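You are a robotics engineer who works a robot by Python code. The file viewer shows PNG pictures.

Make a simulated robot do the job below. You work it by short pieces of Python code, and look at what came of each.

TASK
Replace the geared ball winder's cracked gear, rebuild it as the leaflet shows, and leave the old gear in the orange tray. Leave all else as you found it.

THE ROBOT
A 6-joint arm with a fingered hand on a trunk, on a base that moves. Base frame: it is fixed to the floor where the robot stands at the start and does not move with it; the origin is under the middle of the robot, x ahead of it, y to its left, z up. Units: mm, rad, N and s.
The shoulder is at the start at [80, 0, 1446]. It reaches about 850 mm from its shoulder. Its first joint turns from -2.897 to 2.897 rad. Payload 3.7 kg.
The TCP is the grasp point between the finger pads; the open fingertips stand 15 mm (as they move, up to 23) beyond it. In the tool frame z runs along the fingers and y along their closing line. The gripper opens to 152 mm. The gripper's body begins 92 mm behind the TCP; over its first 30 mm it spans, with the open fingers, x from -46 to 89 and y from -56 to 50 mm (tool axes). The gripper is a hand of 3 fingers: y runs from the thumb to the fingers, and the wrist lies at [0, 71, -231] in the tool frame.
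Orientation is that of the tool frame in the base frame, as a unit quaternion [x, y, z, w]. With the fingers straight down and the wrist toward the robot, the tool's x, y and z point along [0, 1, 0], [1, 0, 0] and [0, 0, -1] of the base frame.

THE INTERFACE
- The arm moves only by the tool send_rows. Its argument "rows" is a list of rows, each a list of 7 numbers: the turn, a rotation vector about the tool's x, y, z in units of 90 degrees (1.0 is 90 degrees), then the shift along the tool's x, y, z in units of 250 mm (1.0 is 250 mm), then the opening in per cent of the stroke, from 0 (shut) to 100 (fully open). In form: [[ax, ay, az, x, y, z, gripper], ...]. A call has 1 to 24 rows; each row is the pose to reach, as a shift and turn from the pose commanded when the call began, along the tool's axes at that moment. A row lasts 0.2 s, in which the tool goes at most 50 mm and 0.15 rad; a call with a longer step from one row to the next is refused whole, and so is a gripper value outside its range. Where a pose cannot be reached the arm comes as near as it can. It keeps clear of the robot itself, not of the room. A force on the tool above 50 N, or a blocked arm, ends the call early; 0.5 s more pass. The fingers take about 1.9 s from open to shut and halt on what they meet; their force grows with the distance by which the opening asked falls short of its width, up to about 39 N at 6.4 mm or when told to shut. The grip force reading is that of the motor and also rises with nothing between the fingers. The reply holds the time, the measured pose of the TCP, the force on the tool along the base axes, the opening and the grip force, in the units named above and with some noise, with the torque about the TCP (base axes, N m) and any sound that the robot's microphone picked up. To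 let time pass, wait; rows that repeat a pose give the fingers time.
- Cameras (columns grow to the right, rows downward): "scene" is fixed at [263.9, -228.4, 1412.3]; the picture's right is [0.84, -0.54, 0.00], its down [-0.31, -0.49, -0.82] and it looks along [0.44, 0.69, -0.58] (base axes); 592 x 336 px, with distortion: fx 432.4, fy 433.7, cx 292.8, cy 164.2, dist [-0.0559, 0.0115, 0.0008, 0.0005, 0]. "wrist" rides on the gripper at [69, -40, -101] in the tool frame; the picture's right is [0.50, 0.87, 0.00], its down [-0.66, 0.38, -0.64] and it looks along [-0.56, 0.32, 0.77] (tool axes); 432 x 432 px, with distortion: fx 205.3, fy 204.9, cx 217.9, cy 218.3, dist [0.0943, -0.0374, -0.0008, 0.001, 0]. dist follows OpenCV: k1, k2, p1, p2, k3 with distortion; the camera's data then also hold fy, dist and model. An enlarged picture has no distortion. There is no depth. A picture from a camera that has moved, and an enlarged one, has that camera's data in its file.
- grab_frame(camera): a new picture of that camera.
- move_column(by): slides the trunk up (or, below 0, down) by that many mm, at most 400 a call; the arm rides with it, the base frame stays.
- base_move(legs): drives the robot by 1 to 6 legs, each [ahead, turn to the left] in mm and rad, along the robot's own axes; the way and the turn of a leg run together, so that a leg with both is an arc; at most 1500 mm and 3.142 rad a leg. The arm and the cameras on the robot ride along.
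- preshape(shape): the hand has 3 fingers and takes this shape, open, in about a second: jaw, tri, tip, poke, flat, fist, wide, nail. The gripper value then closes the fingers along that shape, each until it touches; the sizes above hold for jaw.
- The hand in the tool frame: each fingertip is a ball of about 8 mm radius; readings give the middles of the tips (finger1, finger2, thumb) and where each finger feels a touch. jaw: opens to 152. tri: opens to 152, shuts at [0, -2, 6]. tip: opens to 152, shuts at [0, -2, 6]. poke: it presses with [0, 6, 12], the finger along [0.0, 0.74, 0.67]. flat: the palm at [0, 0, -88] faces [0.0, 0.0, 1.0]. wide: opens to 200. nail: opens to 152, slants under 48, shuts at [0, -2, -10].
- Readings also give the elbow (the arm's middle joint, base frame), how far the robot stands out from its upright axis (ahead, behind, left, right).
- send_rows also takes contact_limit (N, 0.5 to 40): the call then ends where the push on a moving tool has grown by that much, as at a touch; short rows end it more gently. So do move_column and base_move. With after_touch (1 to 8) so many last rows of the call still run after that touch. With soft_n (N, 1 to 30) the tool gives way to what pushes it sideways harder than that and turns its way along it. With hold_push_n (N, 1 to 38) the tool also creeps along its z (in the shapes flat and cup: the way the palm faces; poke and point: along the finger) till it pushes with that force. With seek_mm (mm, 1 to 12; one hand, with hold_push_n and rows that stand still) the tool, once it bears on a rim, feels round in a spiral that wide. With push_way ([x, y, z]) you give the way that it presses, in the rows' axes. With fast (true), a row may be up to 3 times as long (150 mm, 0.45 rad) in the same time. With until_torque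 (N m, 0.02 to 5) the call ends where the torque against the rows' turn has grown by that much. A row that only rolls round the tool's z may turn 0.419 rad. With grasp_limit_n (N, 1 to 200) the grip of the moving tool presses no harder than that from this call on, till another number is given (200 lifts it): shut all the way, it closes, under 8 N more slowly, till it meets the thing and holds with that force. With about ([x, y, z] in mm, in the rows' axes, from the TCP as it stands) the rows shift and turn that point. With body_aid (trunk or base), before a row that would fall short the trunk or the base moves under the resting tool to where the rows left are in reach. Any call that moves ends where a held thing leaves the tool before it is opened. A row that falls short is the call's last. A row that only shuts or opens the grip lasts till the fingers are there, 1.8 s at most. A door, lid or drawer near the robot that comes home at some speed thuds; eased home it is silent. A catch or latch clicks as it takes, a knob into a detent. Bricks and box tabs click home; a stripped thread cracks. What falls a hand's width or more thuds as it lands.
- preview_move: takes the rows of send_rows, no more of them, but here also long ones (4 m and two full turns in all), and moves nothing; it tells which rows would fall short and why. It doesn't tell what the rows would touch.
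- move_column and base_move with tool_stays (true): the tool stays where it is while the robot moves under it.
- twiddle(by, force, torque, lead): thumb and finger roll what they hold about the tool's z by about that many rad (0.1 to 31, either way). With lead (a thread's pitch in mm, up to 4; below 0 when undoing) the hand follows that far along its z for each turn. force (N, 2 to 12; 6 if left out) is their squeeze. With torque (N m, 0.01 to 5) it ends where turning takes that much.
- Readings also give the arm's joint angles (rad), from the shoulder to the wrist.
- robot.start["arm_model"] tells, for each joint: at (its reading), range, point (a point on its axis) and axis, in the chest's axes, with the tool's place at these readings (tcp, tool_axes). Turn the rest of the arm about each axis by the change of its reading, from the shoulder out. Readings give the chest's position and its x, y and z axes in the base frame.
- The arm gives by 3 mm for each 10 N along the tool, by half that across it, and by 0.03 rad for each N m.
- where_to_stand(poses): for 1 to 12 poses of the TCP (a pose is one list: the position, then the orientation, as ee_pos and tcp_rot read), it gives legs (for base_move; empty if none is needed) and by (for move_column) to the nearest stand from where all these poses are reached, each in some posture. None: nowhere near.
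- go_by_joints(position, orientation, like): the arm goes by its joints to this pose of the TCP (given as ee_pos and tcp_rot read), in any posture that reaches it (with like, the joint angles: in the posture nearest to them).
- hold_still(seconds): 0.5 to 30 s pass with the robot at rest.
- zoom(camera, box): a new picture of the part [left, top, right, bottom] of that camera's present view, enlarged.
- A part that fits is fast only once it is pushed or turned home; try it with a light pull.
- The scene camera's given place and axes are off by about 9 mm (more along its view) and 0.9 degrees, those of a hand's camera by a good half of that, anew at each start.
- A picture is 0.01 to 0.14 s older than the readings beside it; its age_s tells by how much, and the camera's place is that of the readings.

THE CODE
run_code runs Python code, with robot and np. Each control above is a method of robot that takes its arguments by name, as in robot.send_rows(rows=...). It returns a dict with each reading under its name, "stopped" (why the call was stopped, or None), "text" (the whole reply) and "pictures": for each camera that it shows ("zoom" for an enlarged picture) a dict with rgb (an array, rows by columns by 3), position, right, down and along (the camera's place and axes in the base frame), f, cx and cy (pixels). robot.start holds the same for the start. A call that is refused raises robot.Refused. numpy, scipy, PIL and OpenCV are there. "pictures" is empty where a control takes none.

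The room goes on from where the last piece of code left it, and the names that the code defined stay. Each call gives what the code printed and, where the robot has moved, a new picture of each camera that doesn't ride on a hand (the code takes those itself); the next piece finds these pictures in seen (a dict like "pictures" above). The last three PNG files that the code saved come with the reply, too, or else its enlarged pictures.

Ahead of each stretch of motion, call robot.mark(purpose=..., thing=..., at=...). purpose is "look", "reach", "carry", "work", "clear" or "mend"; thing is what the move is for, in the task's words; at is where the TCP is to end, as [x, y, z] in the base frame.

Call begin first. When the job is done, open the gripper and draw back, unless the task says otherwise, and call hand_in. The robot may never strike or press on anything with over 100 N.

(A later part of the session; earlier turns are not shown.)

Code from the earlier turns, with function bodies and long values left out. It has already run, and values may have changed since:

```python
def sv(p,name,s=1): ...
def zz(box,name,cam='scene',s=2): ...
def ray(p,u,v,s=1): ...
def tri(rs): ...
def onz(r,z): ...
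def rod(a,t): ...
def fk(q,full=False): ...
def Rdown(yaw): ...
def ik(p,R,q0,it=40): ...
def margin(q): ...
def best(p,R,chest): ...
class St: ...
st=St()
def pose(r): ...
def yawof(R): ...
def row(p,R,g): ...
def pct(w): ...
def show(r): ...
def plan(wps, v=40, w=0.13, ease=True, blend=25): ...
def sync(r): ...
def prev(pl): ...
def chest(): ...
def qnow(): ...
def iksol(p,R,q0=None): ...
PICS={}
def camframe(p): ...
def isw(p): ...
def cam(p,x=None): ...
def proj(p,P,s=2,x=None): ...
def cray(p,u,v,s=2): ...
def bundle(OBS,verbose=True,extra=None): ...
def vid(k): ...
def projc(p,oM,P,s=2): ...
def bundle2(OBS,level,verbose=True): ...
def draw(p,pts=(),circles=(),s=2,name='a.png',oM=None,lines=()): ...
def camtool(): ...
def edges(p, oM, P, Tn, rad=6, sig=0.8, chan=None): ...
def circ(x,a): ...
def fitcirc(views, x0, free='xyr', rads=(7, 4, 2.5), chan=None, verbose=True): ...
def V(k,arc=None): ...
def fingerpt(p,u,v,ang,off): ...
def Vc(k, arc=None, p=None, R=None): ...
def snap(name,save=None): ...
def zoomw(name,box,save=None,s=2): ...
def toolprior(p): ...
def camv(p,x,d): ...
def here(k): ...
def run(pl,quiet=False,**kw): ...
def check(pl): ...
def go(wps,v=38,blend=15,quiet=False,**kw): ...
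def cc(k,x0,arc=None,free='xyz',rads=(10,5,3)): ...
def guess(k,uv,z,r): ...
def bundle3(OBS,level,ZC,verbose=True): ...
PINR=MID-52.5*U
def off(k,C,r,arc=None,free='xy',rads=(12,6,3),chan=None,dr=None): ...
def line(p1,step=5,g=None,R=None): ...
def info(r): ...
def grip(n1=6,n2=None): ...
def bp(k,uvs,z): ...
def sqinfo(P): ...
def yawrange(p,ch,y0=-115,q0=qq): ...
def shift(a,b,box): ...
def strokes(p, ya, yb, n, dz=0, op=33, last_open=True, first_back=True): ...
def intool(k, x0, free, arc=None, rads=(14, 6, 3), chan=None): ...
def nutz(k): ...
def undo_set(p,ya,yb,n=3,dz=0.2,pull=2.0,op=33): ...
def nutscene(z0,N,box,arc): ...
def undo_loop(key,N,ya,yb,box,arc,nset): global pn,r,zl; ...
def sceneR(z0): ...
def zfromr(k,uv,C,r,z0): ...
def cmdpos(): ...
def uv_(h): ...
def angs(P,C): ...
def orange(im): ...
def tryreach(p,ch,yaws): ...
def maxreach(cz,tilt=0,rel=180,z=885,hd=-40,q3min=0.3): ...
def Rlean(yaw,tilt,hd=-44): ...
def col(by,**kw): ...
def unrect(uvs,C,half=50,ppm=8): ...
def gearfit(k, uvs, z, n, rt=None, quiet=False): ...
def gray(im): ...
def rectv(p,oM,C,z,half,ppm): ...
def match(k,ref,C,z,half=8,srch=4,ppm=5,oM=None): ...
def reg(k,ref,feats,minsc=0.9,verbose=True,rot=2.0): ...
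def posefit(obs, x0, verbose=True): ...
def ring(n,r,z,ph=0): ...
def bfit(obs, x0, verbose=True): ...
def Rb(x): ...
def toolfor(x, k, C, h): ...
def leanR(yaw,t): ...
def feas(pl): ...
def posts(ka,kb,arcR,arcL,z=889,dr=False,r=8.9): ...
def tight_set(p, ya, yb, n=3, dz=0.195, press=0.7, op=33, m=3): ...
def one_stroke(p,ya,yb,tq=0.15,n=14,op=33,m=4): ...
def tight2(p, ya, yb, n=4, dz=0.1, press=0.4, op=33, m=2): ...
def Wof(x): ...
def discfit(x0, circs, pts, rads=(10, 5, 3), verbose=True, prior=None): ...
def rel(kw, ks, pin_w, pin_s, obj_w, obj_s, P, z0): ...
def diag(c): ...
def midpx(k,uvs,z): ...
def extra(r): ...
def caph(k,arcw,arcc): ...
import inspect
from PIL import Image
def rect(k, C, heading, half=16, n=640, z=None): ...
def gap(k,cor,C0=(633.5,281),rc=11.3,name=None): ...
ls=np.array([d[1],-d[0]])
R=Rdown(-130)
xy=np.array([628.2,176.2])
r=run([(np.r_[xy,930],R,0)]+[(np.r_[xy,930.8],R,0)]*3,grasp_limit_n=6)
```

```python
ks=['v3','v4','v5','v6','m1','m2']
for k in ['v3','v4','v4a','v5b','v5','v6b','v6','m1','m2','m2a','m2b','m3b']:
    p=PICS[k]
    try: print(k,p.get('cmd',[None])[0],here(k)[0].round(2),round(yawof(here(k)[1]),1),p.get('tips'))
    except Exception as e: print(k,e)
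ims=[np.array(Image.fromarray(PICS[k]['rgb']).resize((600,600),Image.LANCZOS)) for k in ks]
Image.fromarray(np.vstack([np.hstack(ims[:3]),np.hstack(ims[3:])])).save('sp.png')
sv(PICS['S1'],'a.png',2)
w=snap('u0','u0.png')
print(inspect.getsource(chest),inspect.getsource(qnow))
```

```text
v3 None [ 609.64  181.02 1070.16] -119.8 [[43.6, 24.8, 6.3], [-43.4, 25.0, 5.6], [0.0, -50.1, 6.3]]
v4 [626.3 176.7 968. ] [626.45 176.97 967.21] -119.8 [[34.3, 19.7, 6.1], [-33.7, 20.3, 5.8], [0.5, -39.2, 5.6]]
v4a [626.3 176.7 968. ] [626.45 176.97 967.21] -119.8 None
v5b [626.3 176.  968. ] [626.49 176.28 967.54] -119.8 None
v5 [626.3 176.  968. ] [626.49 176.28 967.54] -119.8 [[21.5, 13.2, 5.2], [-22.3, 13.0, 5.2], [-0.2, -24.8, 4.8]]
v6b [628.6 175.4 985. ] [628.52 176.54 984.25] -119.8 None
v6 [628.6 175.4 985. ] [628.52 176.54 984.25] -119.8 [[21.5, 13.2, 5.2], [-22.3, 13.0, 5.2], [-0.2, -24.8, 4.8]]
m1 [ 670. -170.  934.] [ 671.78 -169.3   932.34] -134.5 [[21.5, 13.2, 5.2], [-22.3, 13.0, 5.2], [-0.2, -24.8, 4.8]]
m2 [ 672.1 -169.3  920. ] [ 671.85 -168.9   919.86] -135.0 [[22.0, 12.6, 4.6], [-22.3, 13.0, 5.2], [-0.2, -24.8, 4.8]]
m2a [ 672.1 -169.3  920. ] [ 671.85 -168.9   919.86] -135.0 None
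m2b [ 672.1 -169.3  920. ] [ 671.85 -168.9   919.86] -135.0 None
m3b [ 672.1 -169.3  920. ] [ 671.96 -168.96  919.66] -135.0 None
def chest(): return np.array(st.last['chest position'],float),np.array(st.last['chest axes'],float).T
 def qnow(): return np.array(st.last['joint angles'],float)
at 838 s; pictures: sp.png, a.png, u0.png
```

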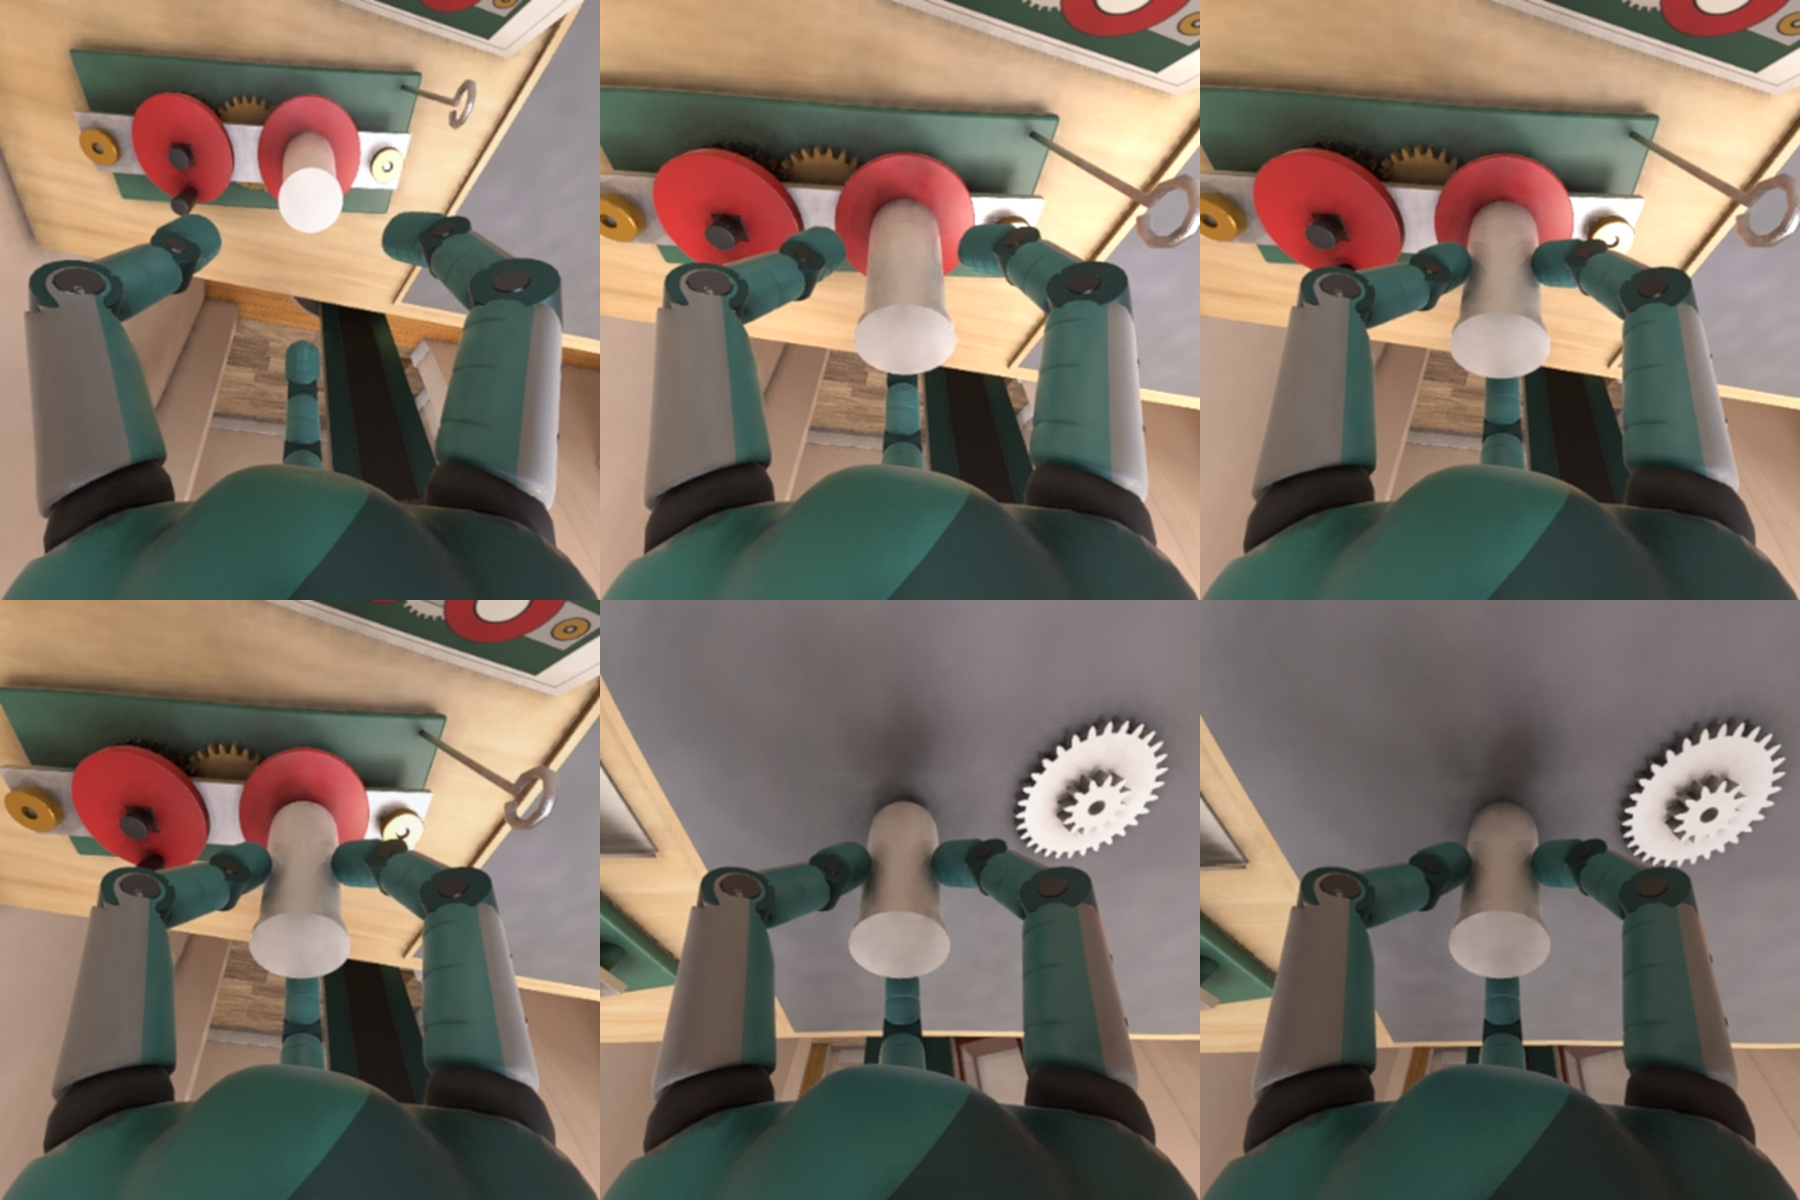

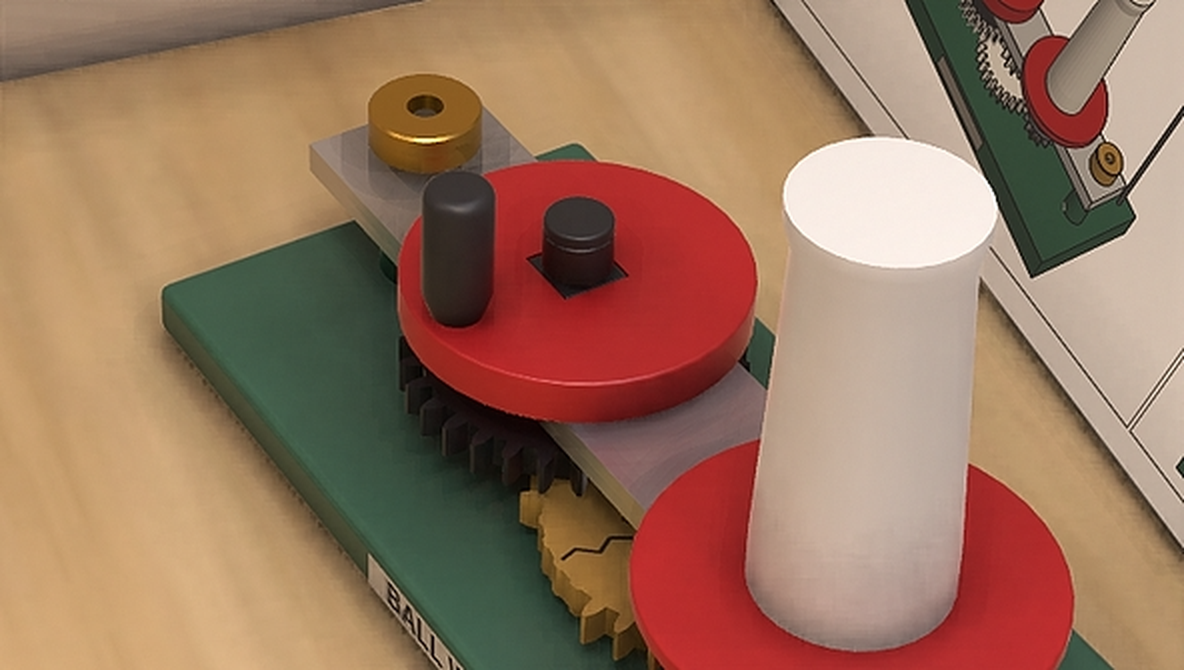

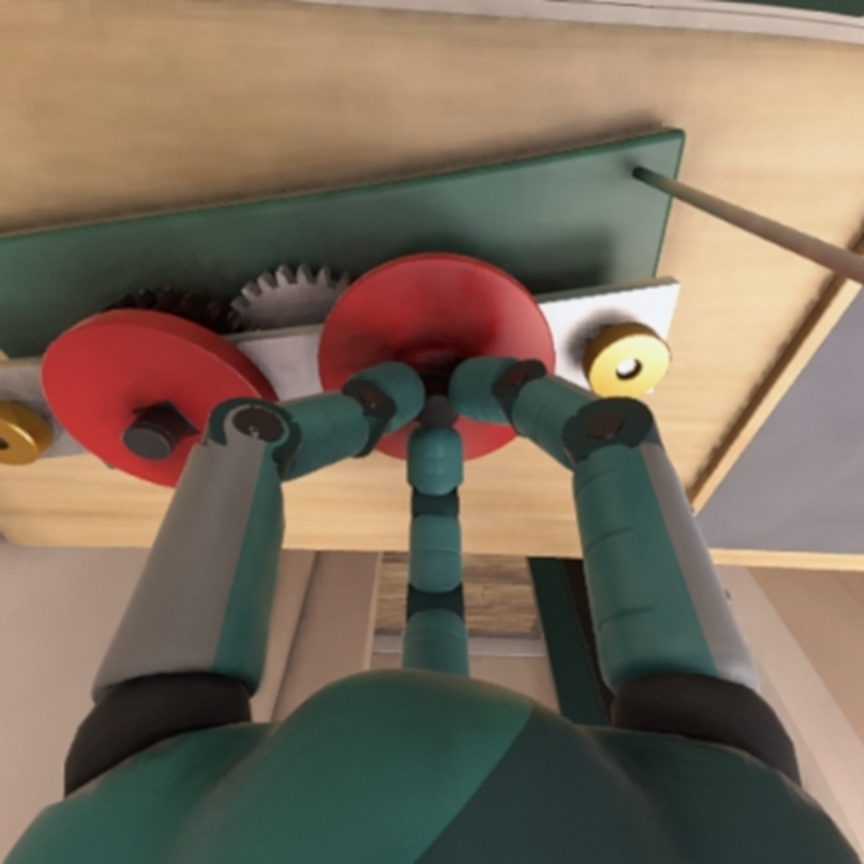

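```python
SP=np.array([671.9,-168.95])
w1=[(np.r_[xy,962],-130,pct(30)),((590,105,968),-132,pct(45)),((594,0,974),-135,pct(60)),(np.r_[SP,982],-135,pct(62)),(np.r_[SP,920],-135,pct(62))]
pl=plan(w1,v=38,blend=12); print(feas(pl))
def feas2(wps,p0,y0,dz):
    sp,sR=st.p,st.R; st.p,st.R=np.array(p0,float),Rdown(y0)
    pl=plan(wps,v=38,blend=12); st.p,st.R=sp,sR
    ch=chest()[0]+[0,0,dz];q=qnow(); m=[]
    for p_,R_,g_ in pl:
        q,ok=ik(p_-ch,R_,q); m.append(round(float(margin(q)),2) if ok else -1)
    return m
w2=[((594,0,1000),-133,0),((590,105,1002),-128,0),((628.3,176,1002),-122,0),((628.3,176,966),-122,0)]
print(feas2([(np.r_[SP,950],-135,0)]+w2,np.r_[SP,920],-135,0))
print(feas2(w2,np.r_[SP,970],-135,50))
```

```text
[0.32, 0.3, 0.23, 0.18, 0.15, 0.12, 0.11, 0.12, 0.14, 0.16, 0.2, 0.25, 0.33, 0.37]
[0.32, 0.25, 0.19, 0.14, 0.09, 0.05, 0.04, 0.05, 0.07, 0.12, 0.18, 0.26, 0.31]
[0.33, 0.28, 0.24, 0.2, 0.18, 0.17, 0.19, 0.21, 0.25, 0.31, 0.39, 0.44]
at 838 s; pictures: none, as the robot has not moved
```

```python
robot.mark(purpose='clear',thing='second black cap',at=[628.2,176.2,955])
r=run([(np.r_[xy,930],R,pct(26))],grasp_limit_n=6,quiet=True); extra(r)
robot.mark(purpose='reach',thing='white spool',at=[671.9,-169.0,920])
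r=go([(np.r_[xy,962],-130,pct(28)),((590,110,968),-132,pct(35)),((592,0,976),-135,pct(55)),(np.r_[SP+[-25,50],986],-135,pct(62)),(np.r_[SP,984],-135,pct(62)),(np.r_[SP,976],-135,pct(62))],blend=12,grasp_limit_n=6); extra(r)
w=snap('u1','u1.png')
z=zoomw('u1a',[165,130,275,240],'u1a.png')
print(here('u1a')[0])
```

```text
[]
t 842.4 p [ 669.3 -169.6  977.3] yaw -135.4 tilt [ 0.02 -0.26] F [0.2, -0.6, 0.3] T [0.02, 0.03, 0.01] w 59.3 gf 0.0 stop: None
[]
[ 669.52 -169.28  976.95]
at 842 s; pictures: scene, u1.png, u1a.png
```

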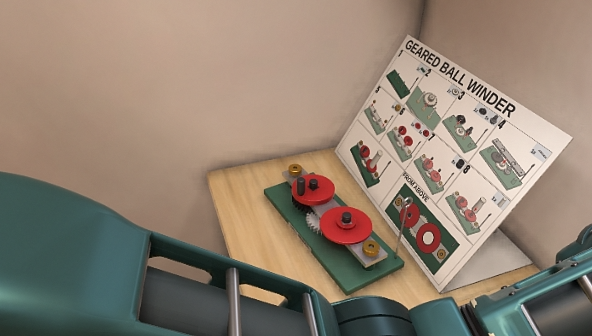

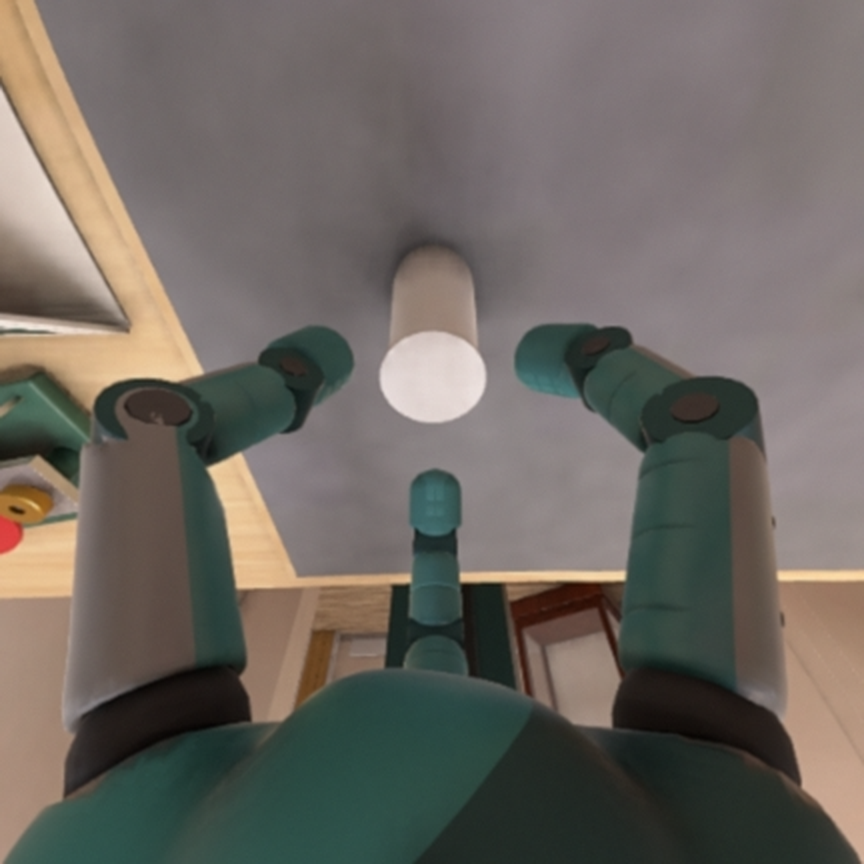

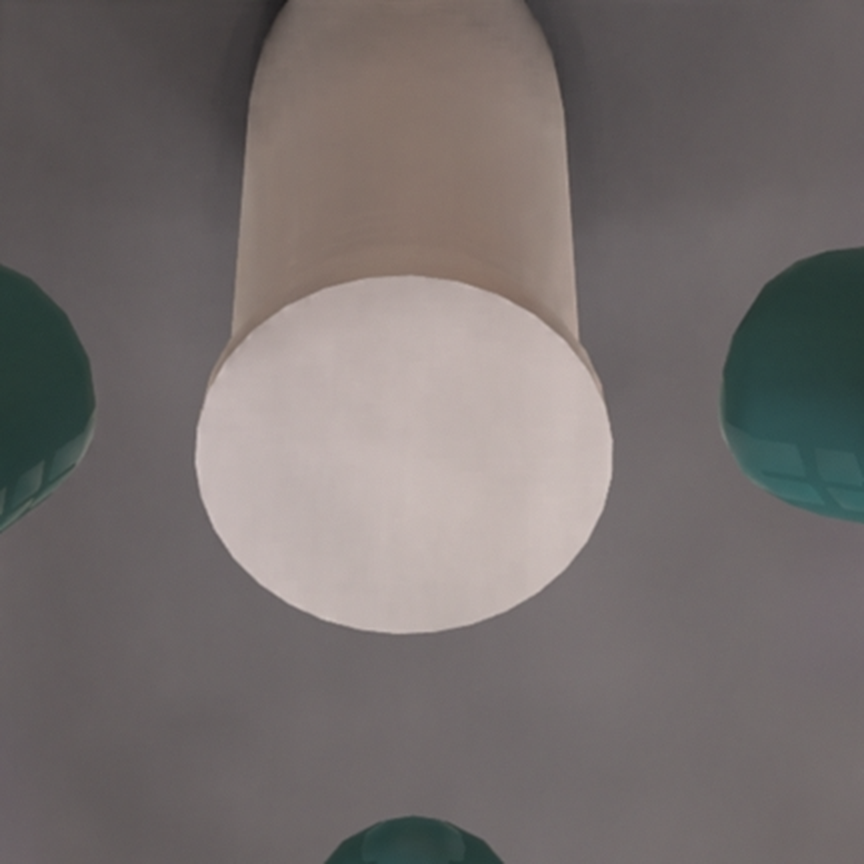

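```python
h=yawof(here('u1a')[1])+120
top=fitcirc([V('u1a'),],[*SP,953.5,19.],'xyr',rads=(16,6,3))
z=zoomw('u1b',[175,105,260,190],'u1b.png')
bot=fitcirc([V('u1b',[(h-75,h+75)])],[*SP,855.9,22.],'xyr',rads=(16,6,3))
draw(PICS['u1a'],circles=[(top[:3],top[3])],oM=V('u1a')[1],name='a.png')
draw(PICS['u1b'],circles=[(bot[:3],bot[3]),(top[:3],top[3])],oM=V('u1b')[1],name='b.png')
# same top as seen when it was let go
t2=fitcirc([V('m2')],[*SP,953.5,19.],'xyr',rads=(8,4,3)); print(here('m2')[0])
```

```text
circle [ 672.59 -169.22  953.5    19.76] n 90 med 0.14
circle [ 671.68 -169.17  855.9    21.38] n 37 med 0.32
circle [ 672.43 -167.87  953.5    19.7 ] n 90 med 0.17
[ 671.85 -168.9   919.86]
at 842 s; pictures: u1b.png, a.png, b.png
```

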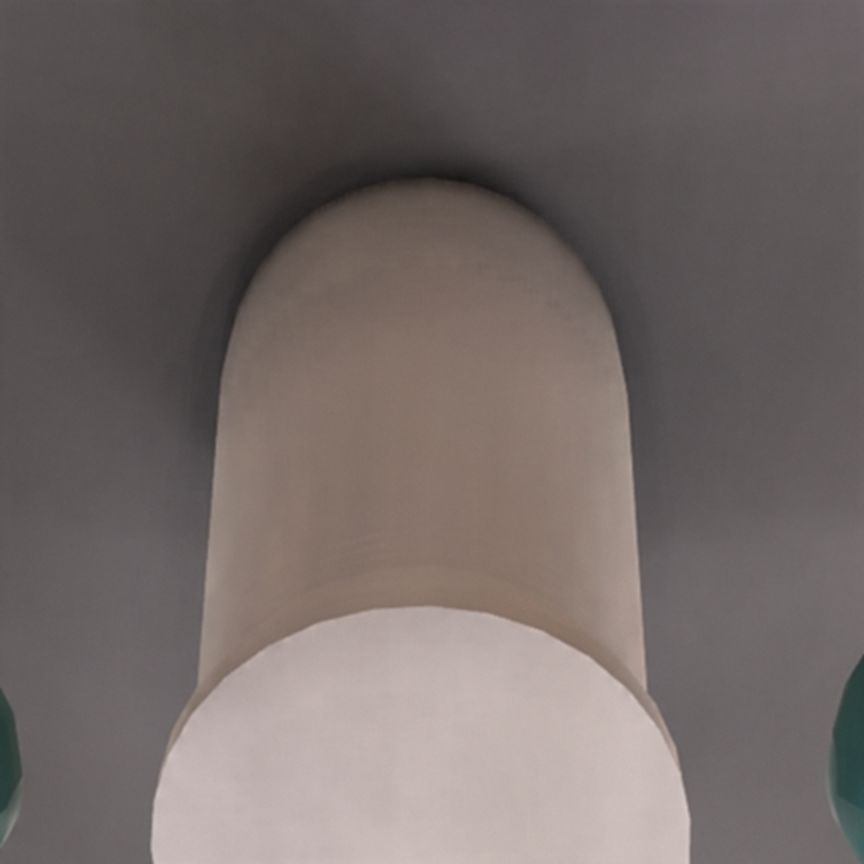

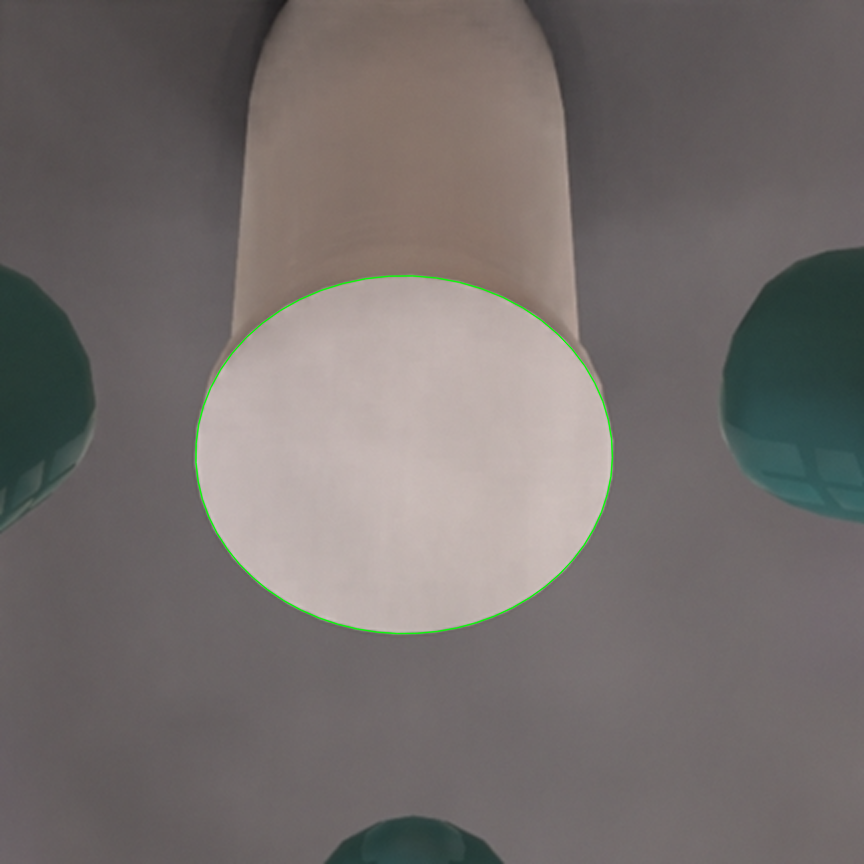

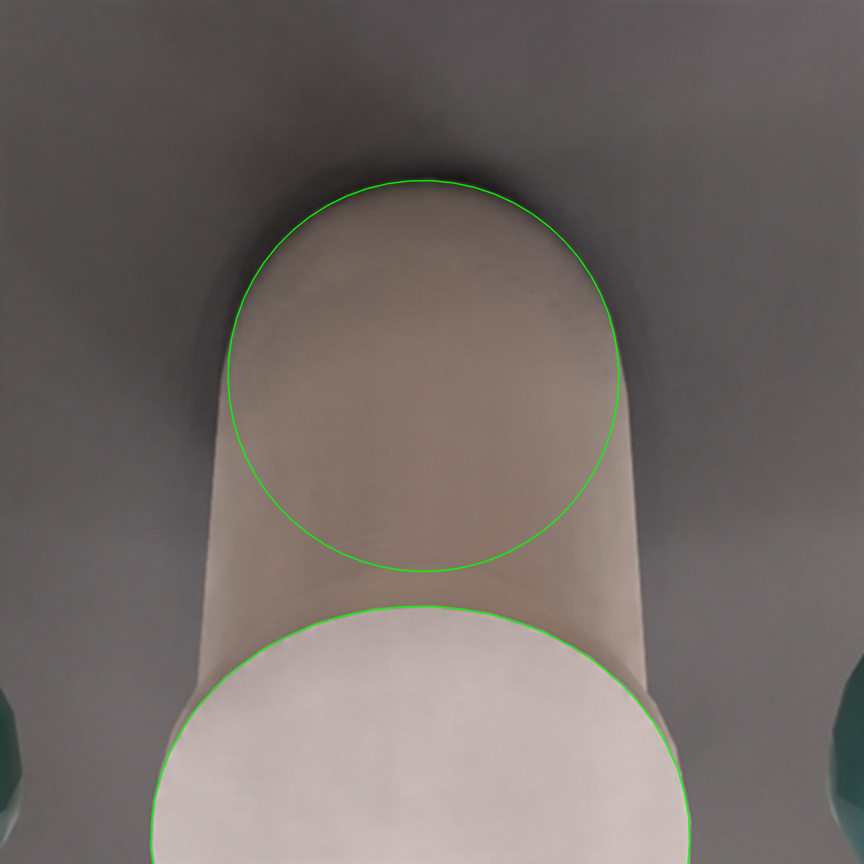

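```python
R=Rdown(-135); xy=np.array([673.2,-169.0])
r=go([(np.r_[xy,960],-135,pct(60)),(np.r_[xy,919.5],-135,pct(54))],v=22,grasp_limit_n=6); info(r); extra(r)
w=snap('u2','u2.png')
t2=fitcirc([V('u2')],[*SP,953.5,19.7],'xy',rads=(8,4,3)); 
z=zoomw('u2b',[175,120,260,205]); bot=fitcirc([V('u2b',[(h-75,h+75)])],[*SP,855.9,21.4],'xy',rads=(16,6,3)); print(here('u2')[0])
```

```text
t 843.6 p [ 671.8 -169.2  921.9] yaw -135.3 tilt [ 0.12 -0.3 ] F [0.0, 0.5, 0.8] T [0.03, 0.01, 0.0] w 53.6 gf 0.1 stop: None
tips [[31.2, 18.3, 6.1], [-30.3, 16.7, 6.4], [-0.7, -34.2, 6.9]] touch None meanF None 
[]
circle [ 672.12 -169.22  953.5    19.7 ] n 90 med 0.32
circle [ 671.29 -169.19  855.9    21.4 ] n 38 med 0.19
[ 671.09 -168.56  921.39]
at 844 s; pictures: scene, u2.png
```

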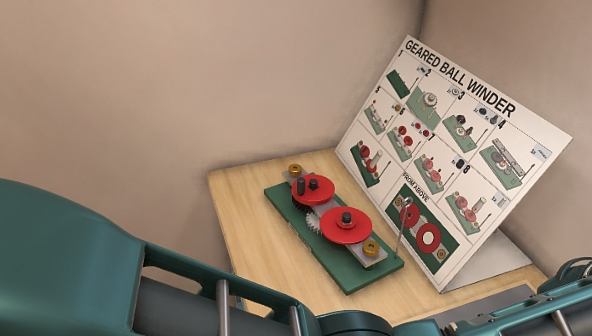

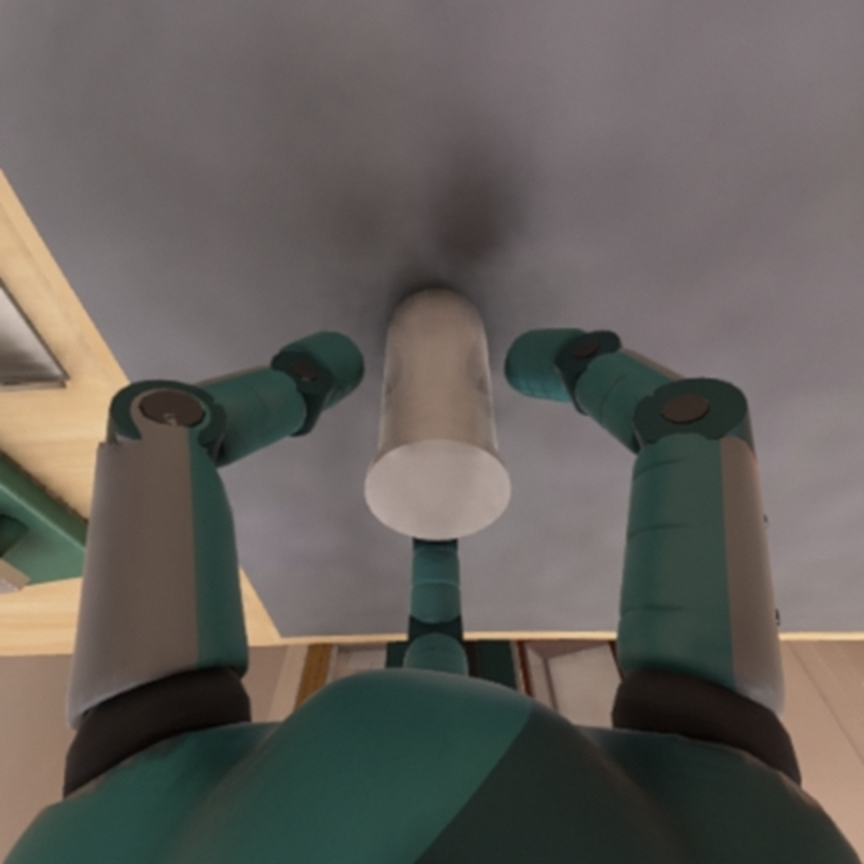

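```python
p=np.r_[xy,919.5]
r=run([(p,R,0)],grasp_limit_n=5); info(r); extra(r)
r=run([(p,R,0)]*3,grasp_limit_n=22); info(r); extra(r)
w=snap('u3','u3.png')
t2=fitcirc([V('u3')],[*SP,953.5,19.7],'xyz',rads=(8,4,3)); 
z=zoomw('u3b',[175,120,260,205]); bot=fitcirc([V('u3b',[(h-60,h+60)])],[*SP,855.9,21.4],'xy',rads=(16,6,3)); print(here('u3')[0])
```

```text
t 844.9 p [ 672.  -169.4  921.9] yaw -135.3 tilt [ 0.12 -0.3 ] F [0.3, -0.1, -0.6] T [-0.02, 0.02, 0.01] w 38.2 gf 3.3 stop: None
tips [[23.0, 14.3, 6.2], [-22.9, 13.4, 6.2], [0.3, -25.8, 6.2]] touch [[17.8, 11.1, 5.5], [-16.8, 10.5, 5.0], [-0.7, -19.1, 5.3]] meanF [-0.12, -0.1, 0.04] 
['mean force: [-0.12, -0.1, 0.04]']
t 845.7 p [ 671.9 -169.3  921.9] yaw -135.3 tilt [ 0.12 -0.3 ] F [-0.2, -0.7, -0.3] T [-0.01, 0.03, -0.02] w 37.6 gf 16.5 stop: None
tips [[22.9, 13.4, 5.4], [-22.1, 13.5, 4.4], [0.5, -23.8, 4.6]] touch [[17.8, 10.9, 5.2], [-17.0, 11.4, 5.6], [-0.8, -18.5, 5.2]] meanF [0.05, 0.07, -0.08] 
['mean force: [0.05, 0.07, -0.08]']
circle [ 672.09 -169.58  955.3    19.7 ] n 90 med 0.11
circle [ 669.09 -169.37  855.9    21.4 ] n 30 med 0.13
[ 671.14 -168.65  921.39]
at 846 s; pictures: scene, u3.png
```

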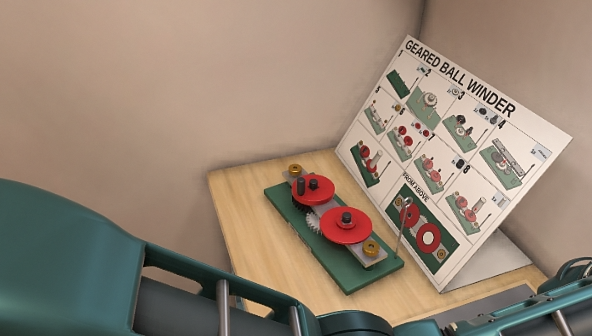

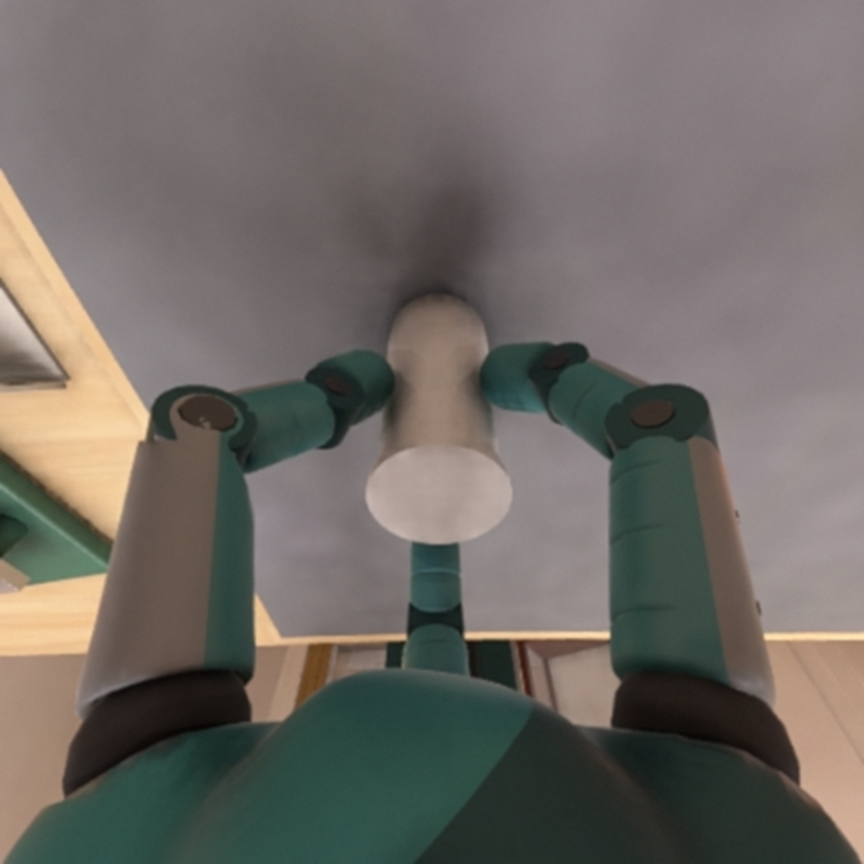

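```python
robot.mark(purpose='carry',thing='white spool',at=[628.3,176.0,966.0])
wps=[(np.r_[xy,950],-135,0),((602,0,997),-134,0),((600,105,1001),-130,0),((628.8,176.5,1002),-128,0),((628.8,176.5,979),-128,0)]
pl=plan(wps,v=34,blend=10); print(feas(pl)); print(np.array([q[0] for q in pl]).round(0))
r=run(check(pl),grasp_limit_n=22); info(r); extra(r)
w=snap('u4','u4.png')
z=zoomw('u4b',[165,110,270,215],'u4b.png')
PICS['S70']=zz([317,185,377,245],'S70.png')
```

```text
[0.34, 0.27, 0.22, 0.17, 0.14, 0.1, 0.07, 0.07, 0.09, 0.11, 0.14, 0.2, 0.26, 0.3]
[[ 673. -169.  936.]
 [ 666. -152.  955.]
 [ 654. -123.  963.]
 [ 642.  -94.  971.]
 [ 629.  -65.  979.]
 [ 617.  -36.  987.]
 [ 605.   -6.  995.]
 [ 602.   25.  998.]
 [ 601.   58.  999.]
 [ 600.   91. 1000.]
 [ 607.  122. 1001.]
 [ 619.  152. 1002.]
 [ 629.  176.  995.]
 [ 629.  176.  979.]]
t 849.0 p [627.7 176.1 979.5] yaw -128.2 tilt [-0.04 -0.11] F [-0.1, 0.4, -0.8] T [-0.01, 0.0, 0.01] w 37.6 gf 22.0 stop: None
tips [[22.9, 13.4, 5.4], [-22.1, 13.5, 4.4], [0.5, -23.8, 4.6]] touch [[17.8, 10.7, 5.1], [-16.5, 11.6, 4.9], [-0.1, -19.8, 4.9]] meanF None 
[]
at 849 s; pictures: scene, u4.png, u4b.png, S70.png
```

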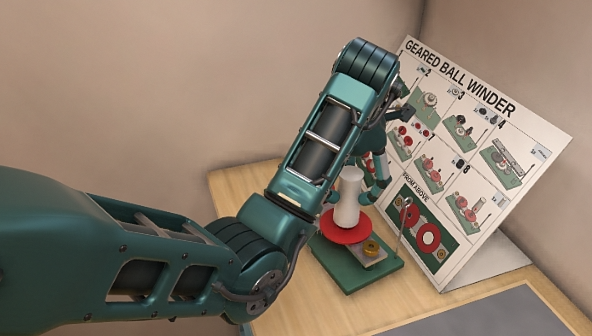

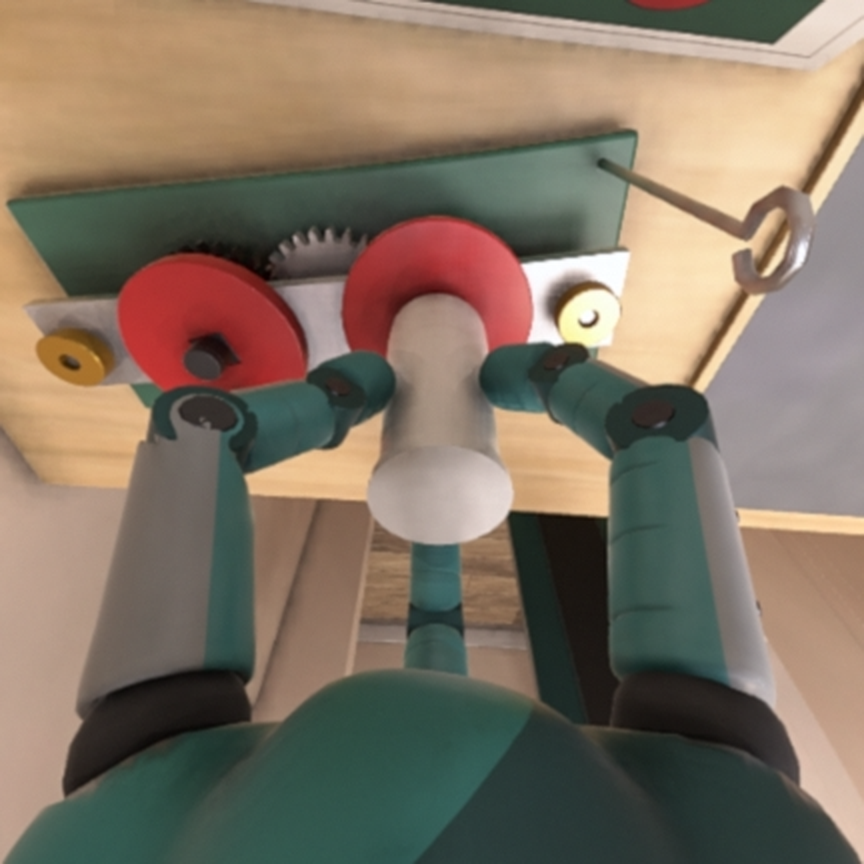

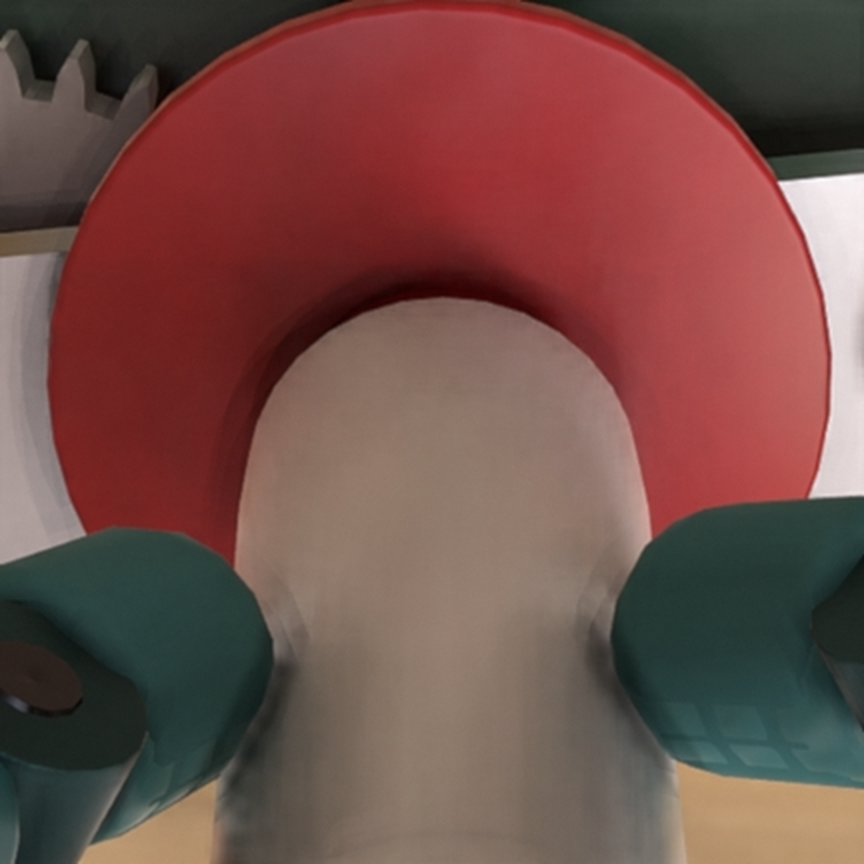

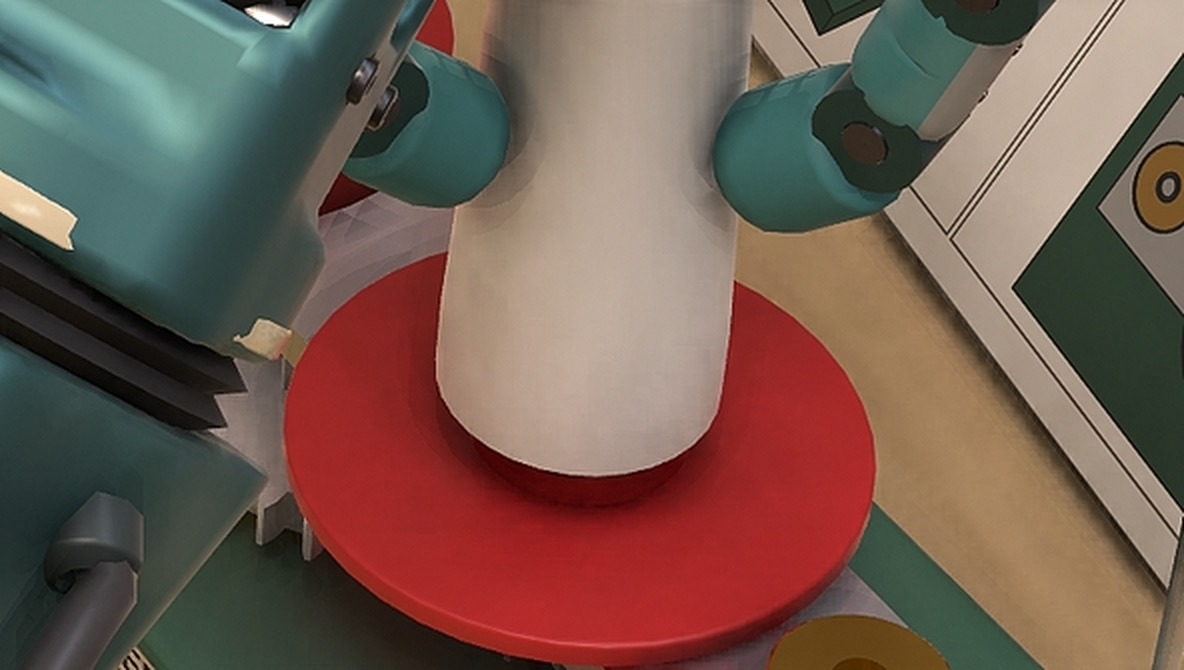

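```python
def spoolfit(kw,ks,zb0,dr=True):
    h=yawof(here(kw)[1])+120
    plw=fitcirc([V(kw,[(h-110,h+110)])],[*PINR[:2],901.6,44.8],'xyr',rads=(10,5,3))
    pls=fitcirc([V(ks,[(-40,-5),(100,135)])],[*PINR[:2],901.8,44.8],'xy',rads=(10,5,3))
    bw=fitcirc([V(kw,[(h-72,h+72)])],[*PINR[:2],zb0,21.6],'xyr',rads=(16,6,3))
    bs=fitcirc([V(ks,[(228-78,228+78)])],[*PINR[:2],zb0,21.6],'xyr',rads=(16,6,3))
    if dr:
        draw(PICS[kw],circles=[(plw[:3],plw[3]),(bw[:3],bw[3])],oM=V(kw)[1],name='a.png')
        draw(PICS[ks],circles=[(pls[:3],pls[3]),(bs[:3],bs[3])],oM=V(ks)[1],name='b.png')
    lw=np.array([-np.sin(np.radians(h)),np.cos(np.radians(h))])
    dw,ds=bw[:2]-plw[:2],bs[:2]-pls[:2]
    print('wrist',dw,'scene',ds,'by laterals',np.linalg.solve(np.array([ls,lw]),[ds@ls,dw@lw]))
    return plw,pls,bw,bs
_=spoolfit('u4b','S70',here('u4b')[0][2]-63.9); print(here('u4b')[0])
```

```text
circle [627.81 175.72 901.6   45.24] n 46 med 0.42
circle [629.22 177.1  901.8   44.8 ] n 18 med 0.13
circle [626.21 175.58 915.85  21.51] n 36 med 0.11
circle [627.   175.78 915.85  21.42] n 39 med 0.11
wrist [-1.59 -0.15] scene [-2.22 -1.31] by laterals [-1.21 -0.2 ]
[627.61 176.35 979.75]
at 849 s; pictures: a.png, b.png
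```

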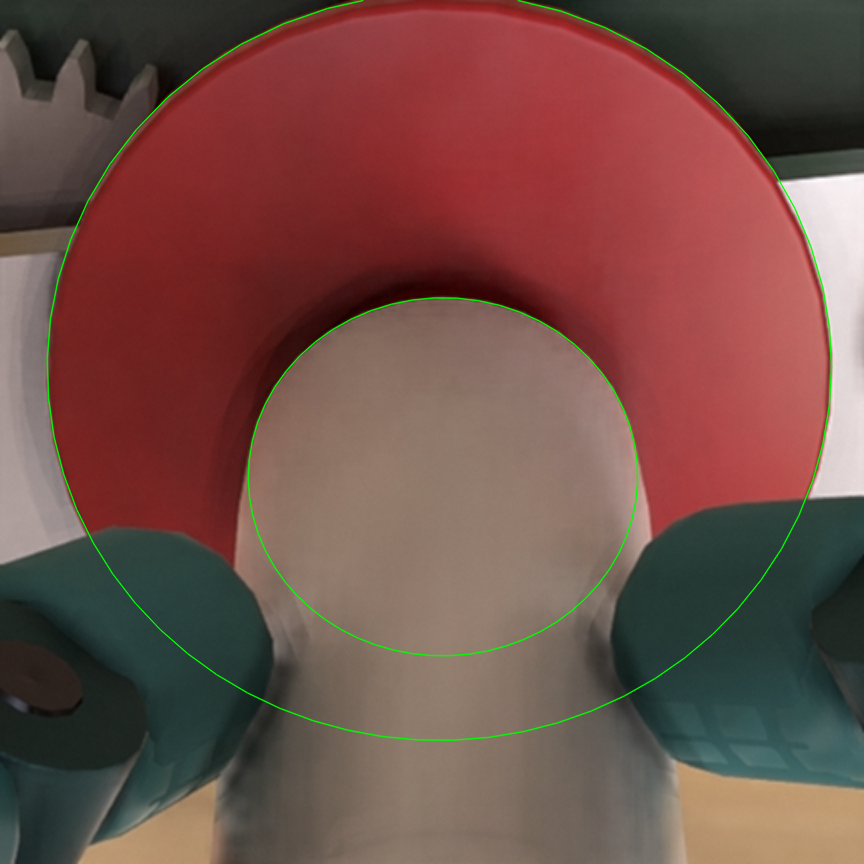

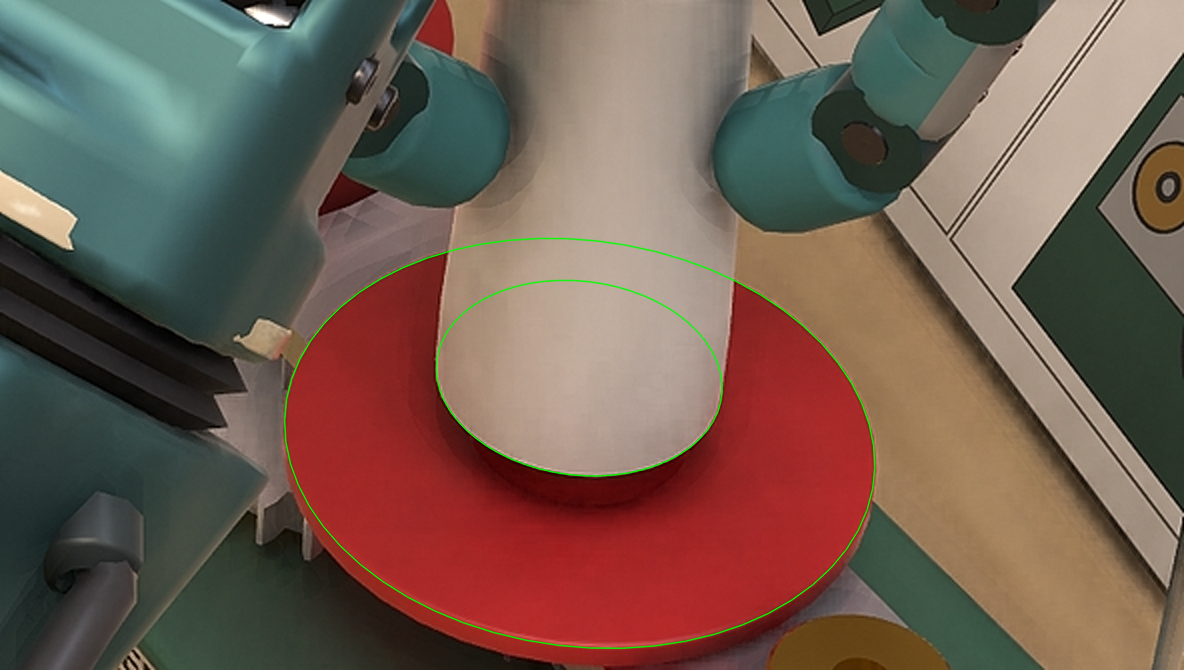

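```python
R=Rdown(-128); xy=np.array([630.1,176.7])
r=run([(np.r_[xy,z_],R,0) for z_ in (977.5,975.5,973.5,971.5,969.5,967.5,965.5,963.5,962)],grasp_limit_n=22,contact_limit=4); info(r); extra(r); print(st.p)
w=snap('u5')
z=zoomw('u5b',[165,110,270,215])
PICS['S71']=zz([317,185,377,245],'S71.png')
_=spoolfit('u5b','S71',here('u5b')[0][2]-63.9); print(here('u5b')[0])
```

```text
t 850.8 p [630.  176.7 972.3] yaw -128.3 tilt [ 0. -0.] F [-0.2, 0.3, -0.2] T [-0.01, 0.03, -0.02] w 38.0 gf 21.9 stop: stopped in row 6: the force on the tool changed by as much as was asked; the commanded pose now lies on the row's line, as far along as the tool got
tips [[22.0, 12.8, 5.4], [-22.1, 13.5, 4.4], [0.5, -23.8, 4.6]] touch [[18.2, 10.5, 5.4], [-16.9, 11.4, 5.1], [0.5, -18.3, 5.7]] meanF None 
["stopped in row 6: the force on the tool changed by as much as was asked; the commanded pose now lies on the row's line, as far along as the tool got"]
[630.1 176.7 972.3]
circle [628.5  175.44 901.6   45.02] n 48 med 0.39
circle [629.22 176.97 901.8   44.8 ] n 18 med 0.13
circle [628.28 175.73 908.19  21.55] n 36 med 0.12
circle [629.57 176.82 908.19  21.48] n 39 med 0.07
wrist [-0.22  0.29] scene [ 0.35 -0.15] by laterals [0.64 0.17]
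[629.78 176.76 972.09]
at 851 s; pictures: scene, S71.png, a.png, b.png
```

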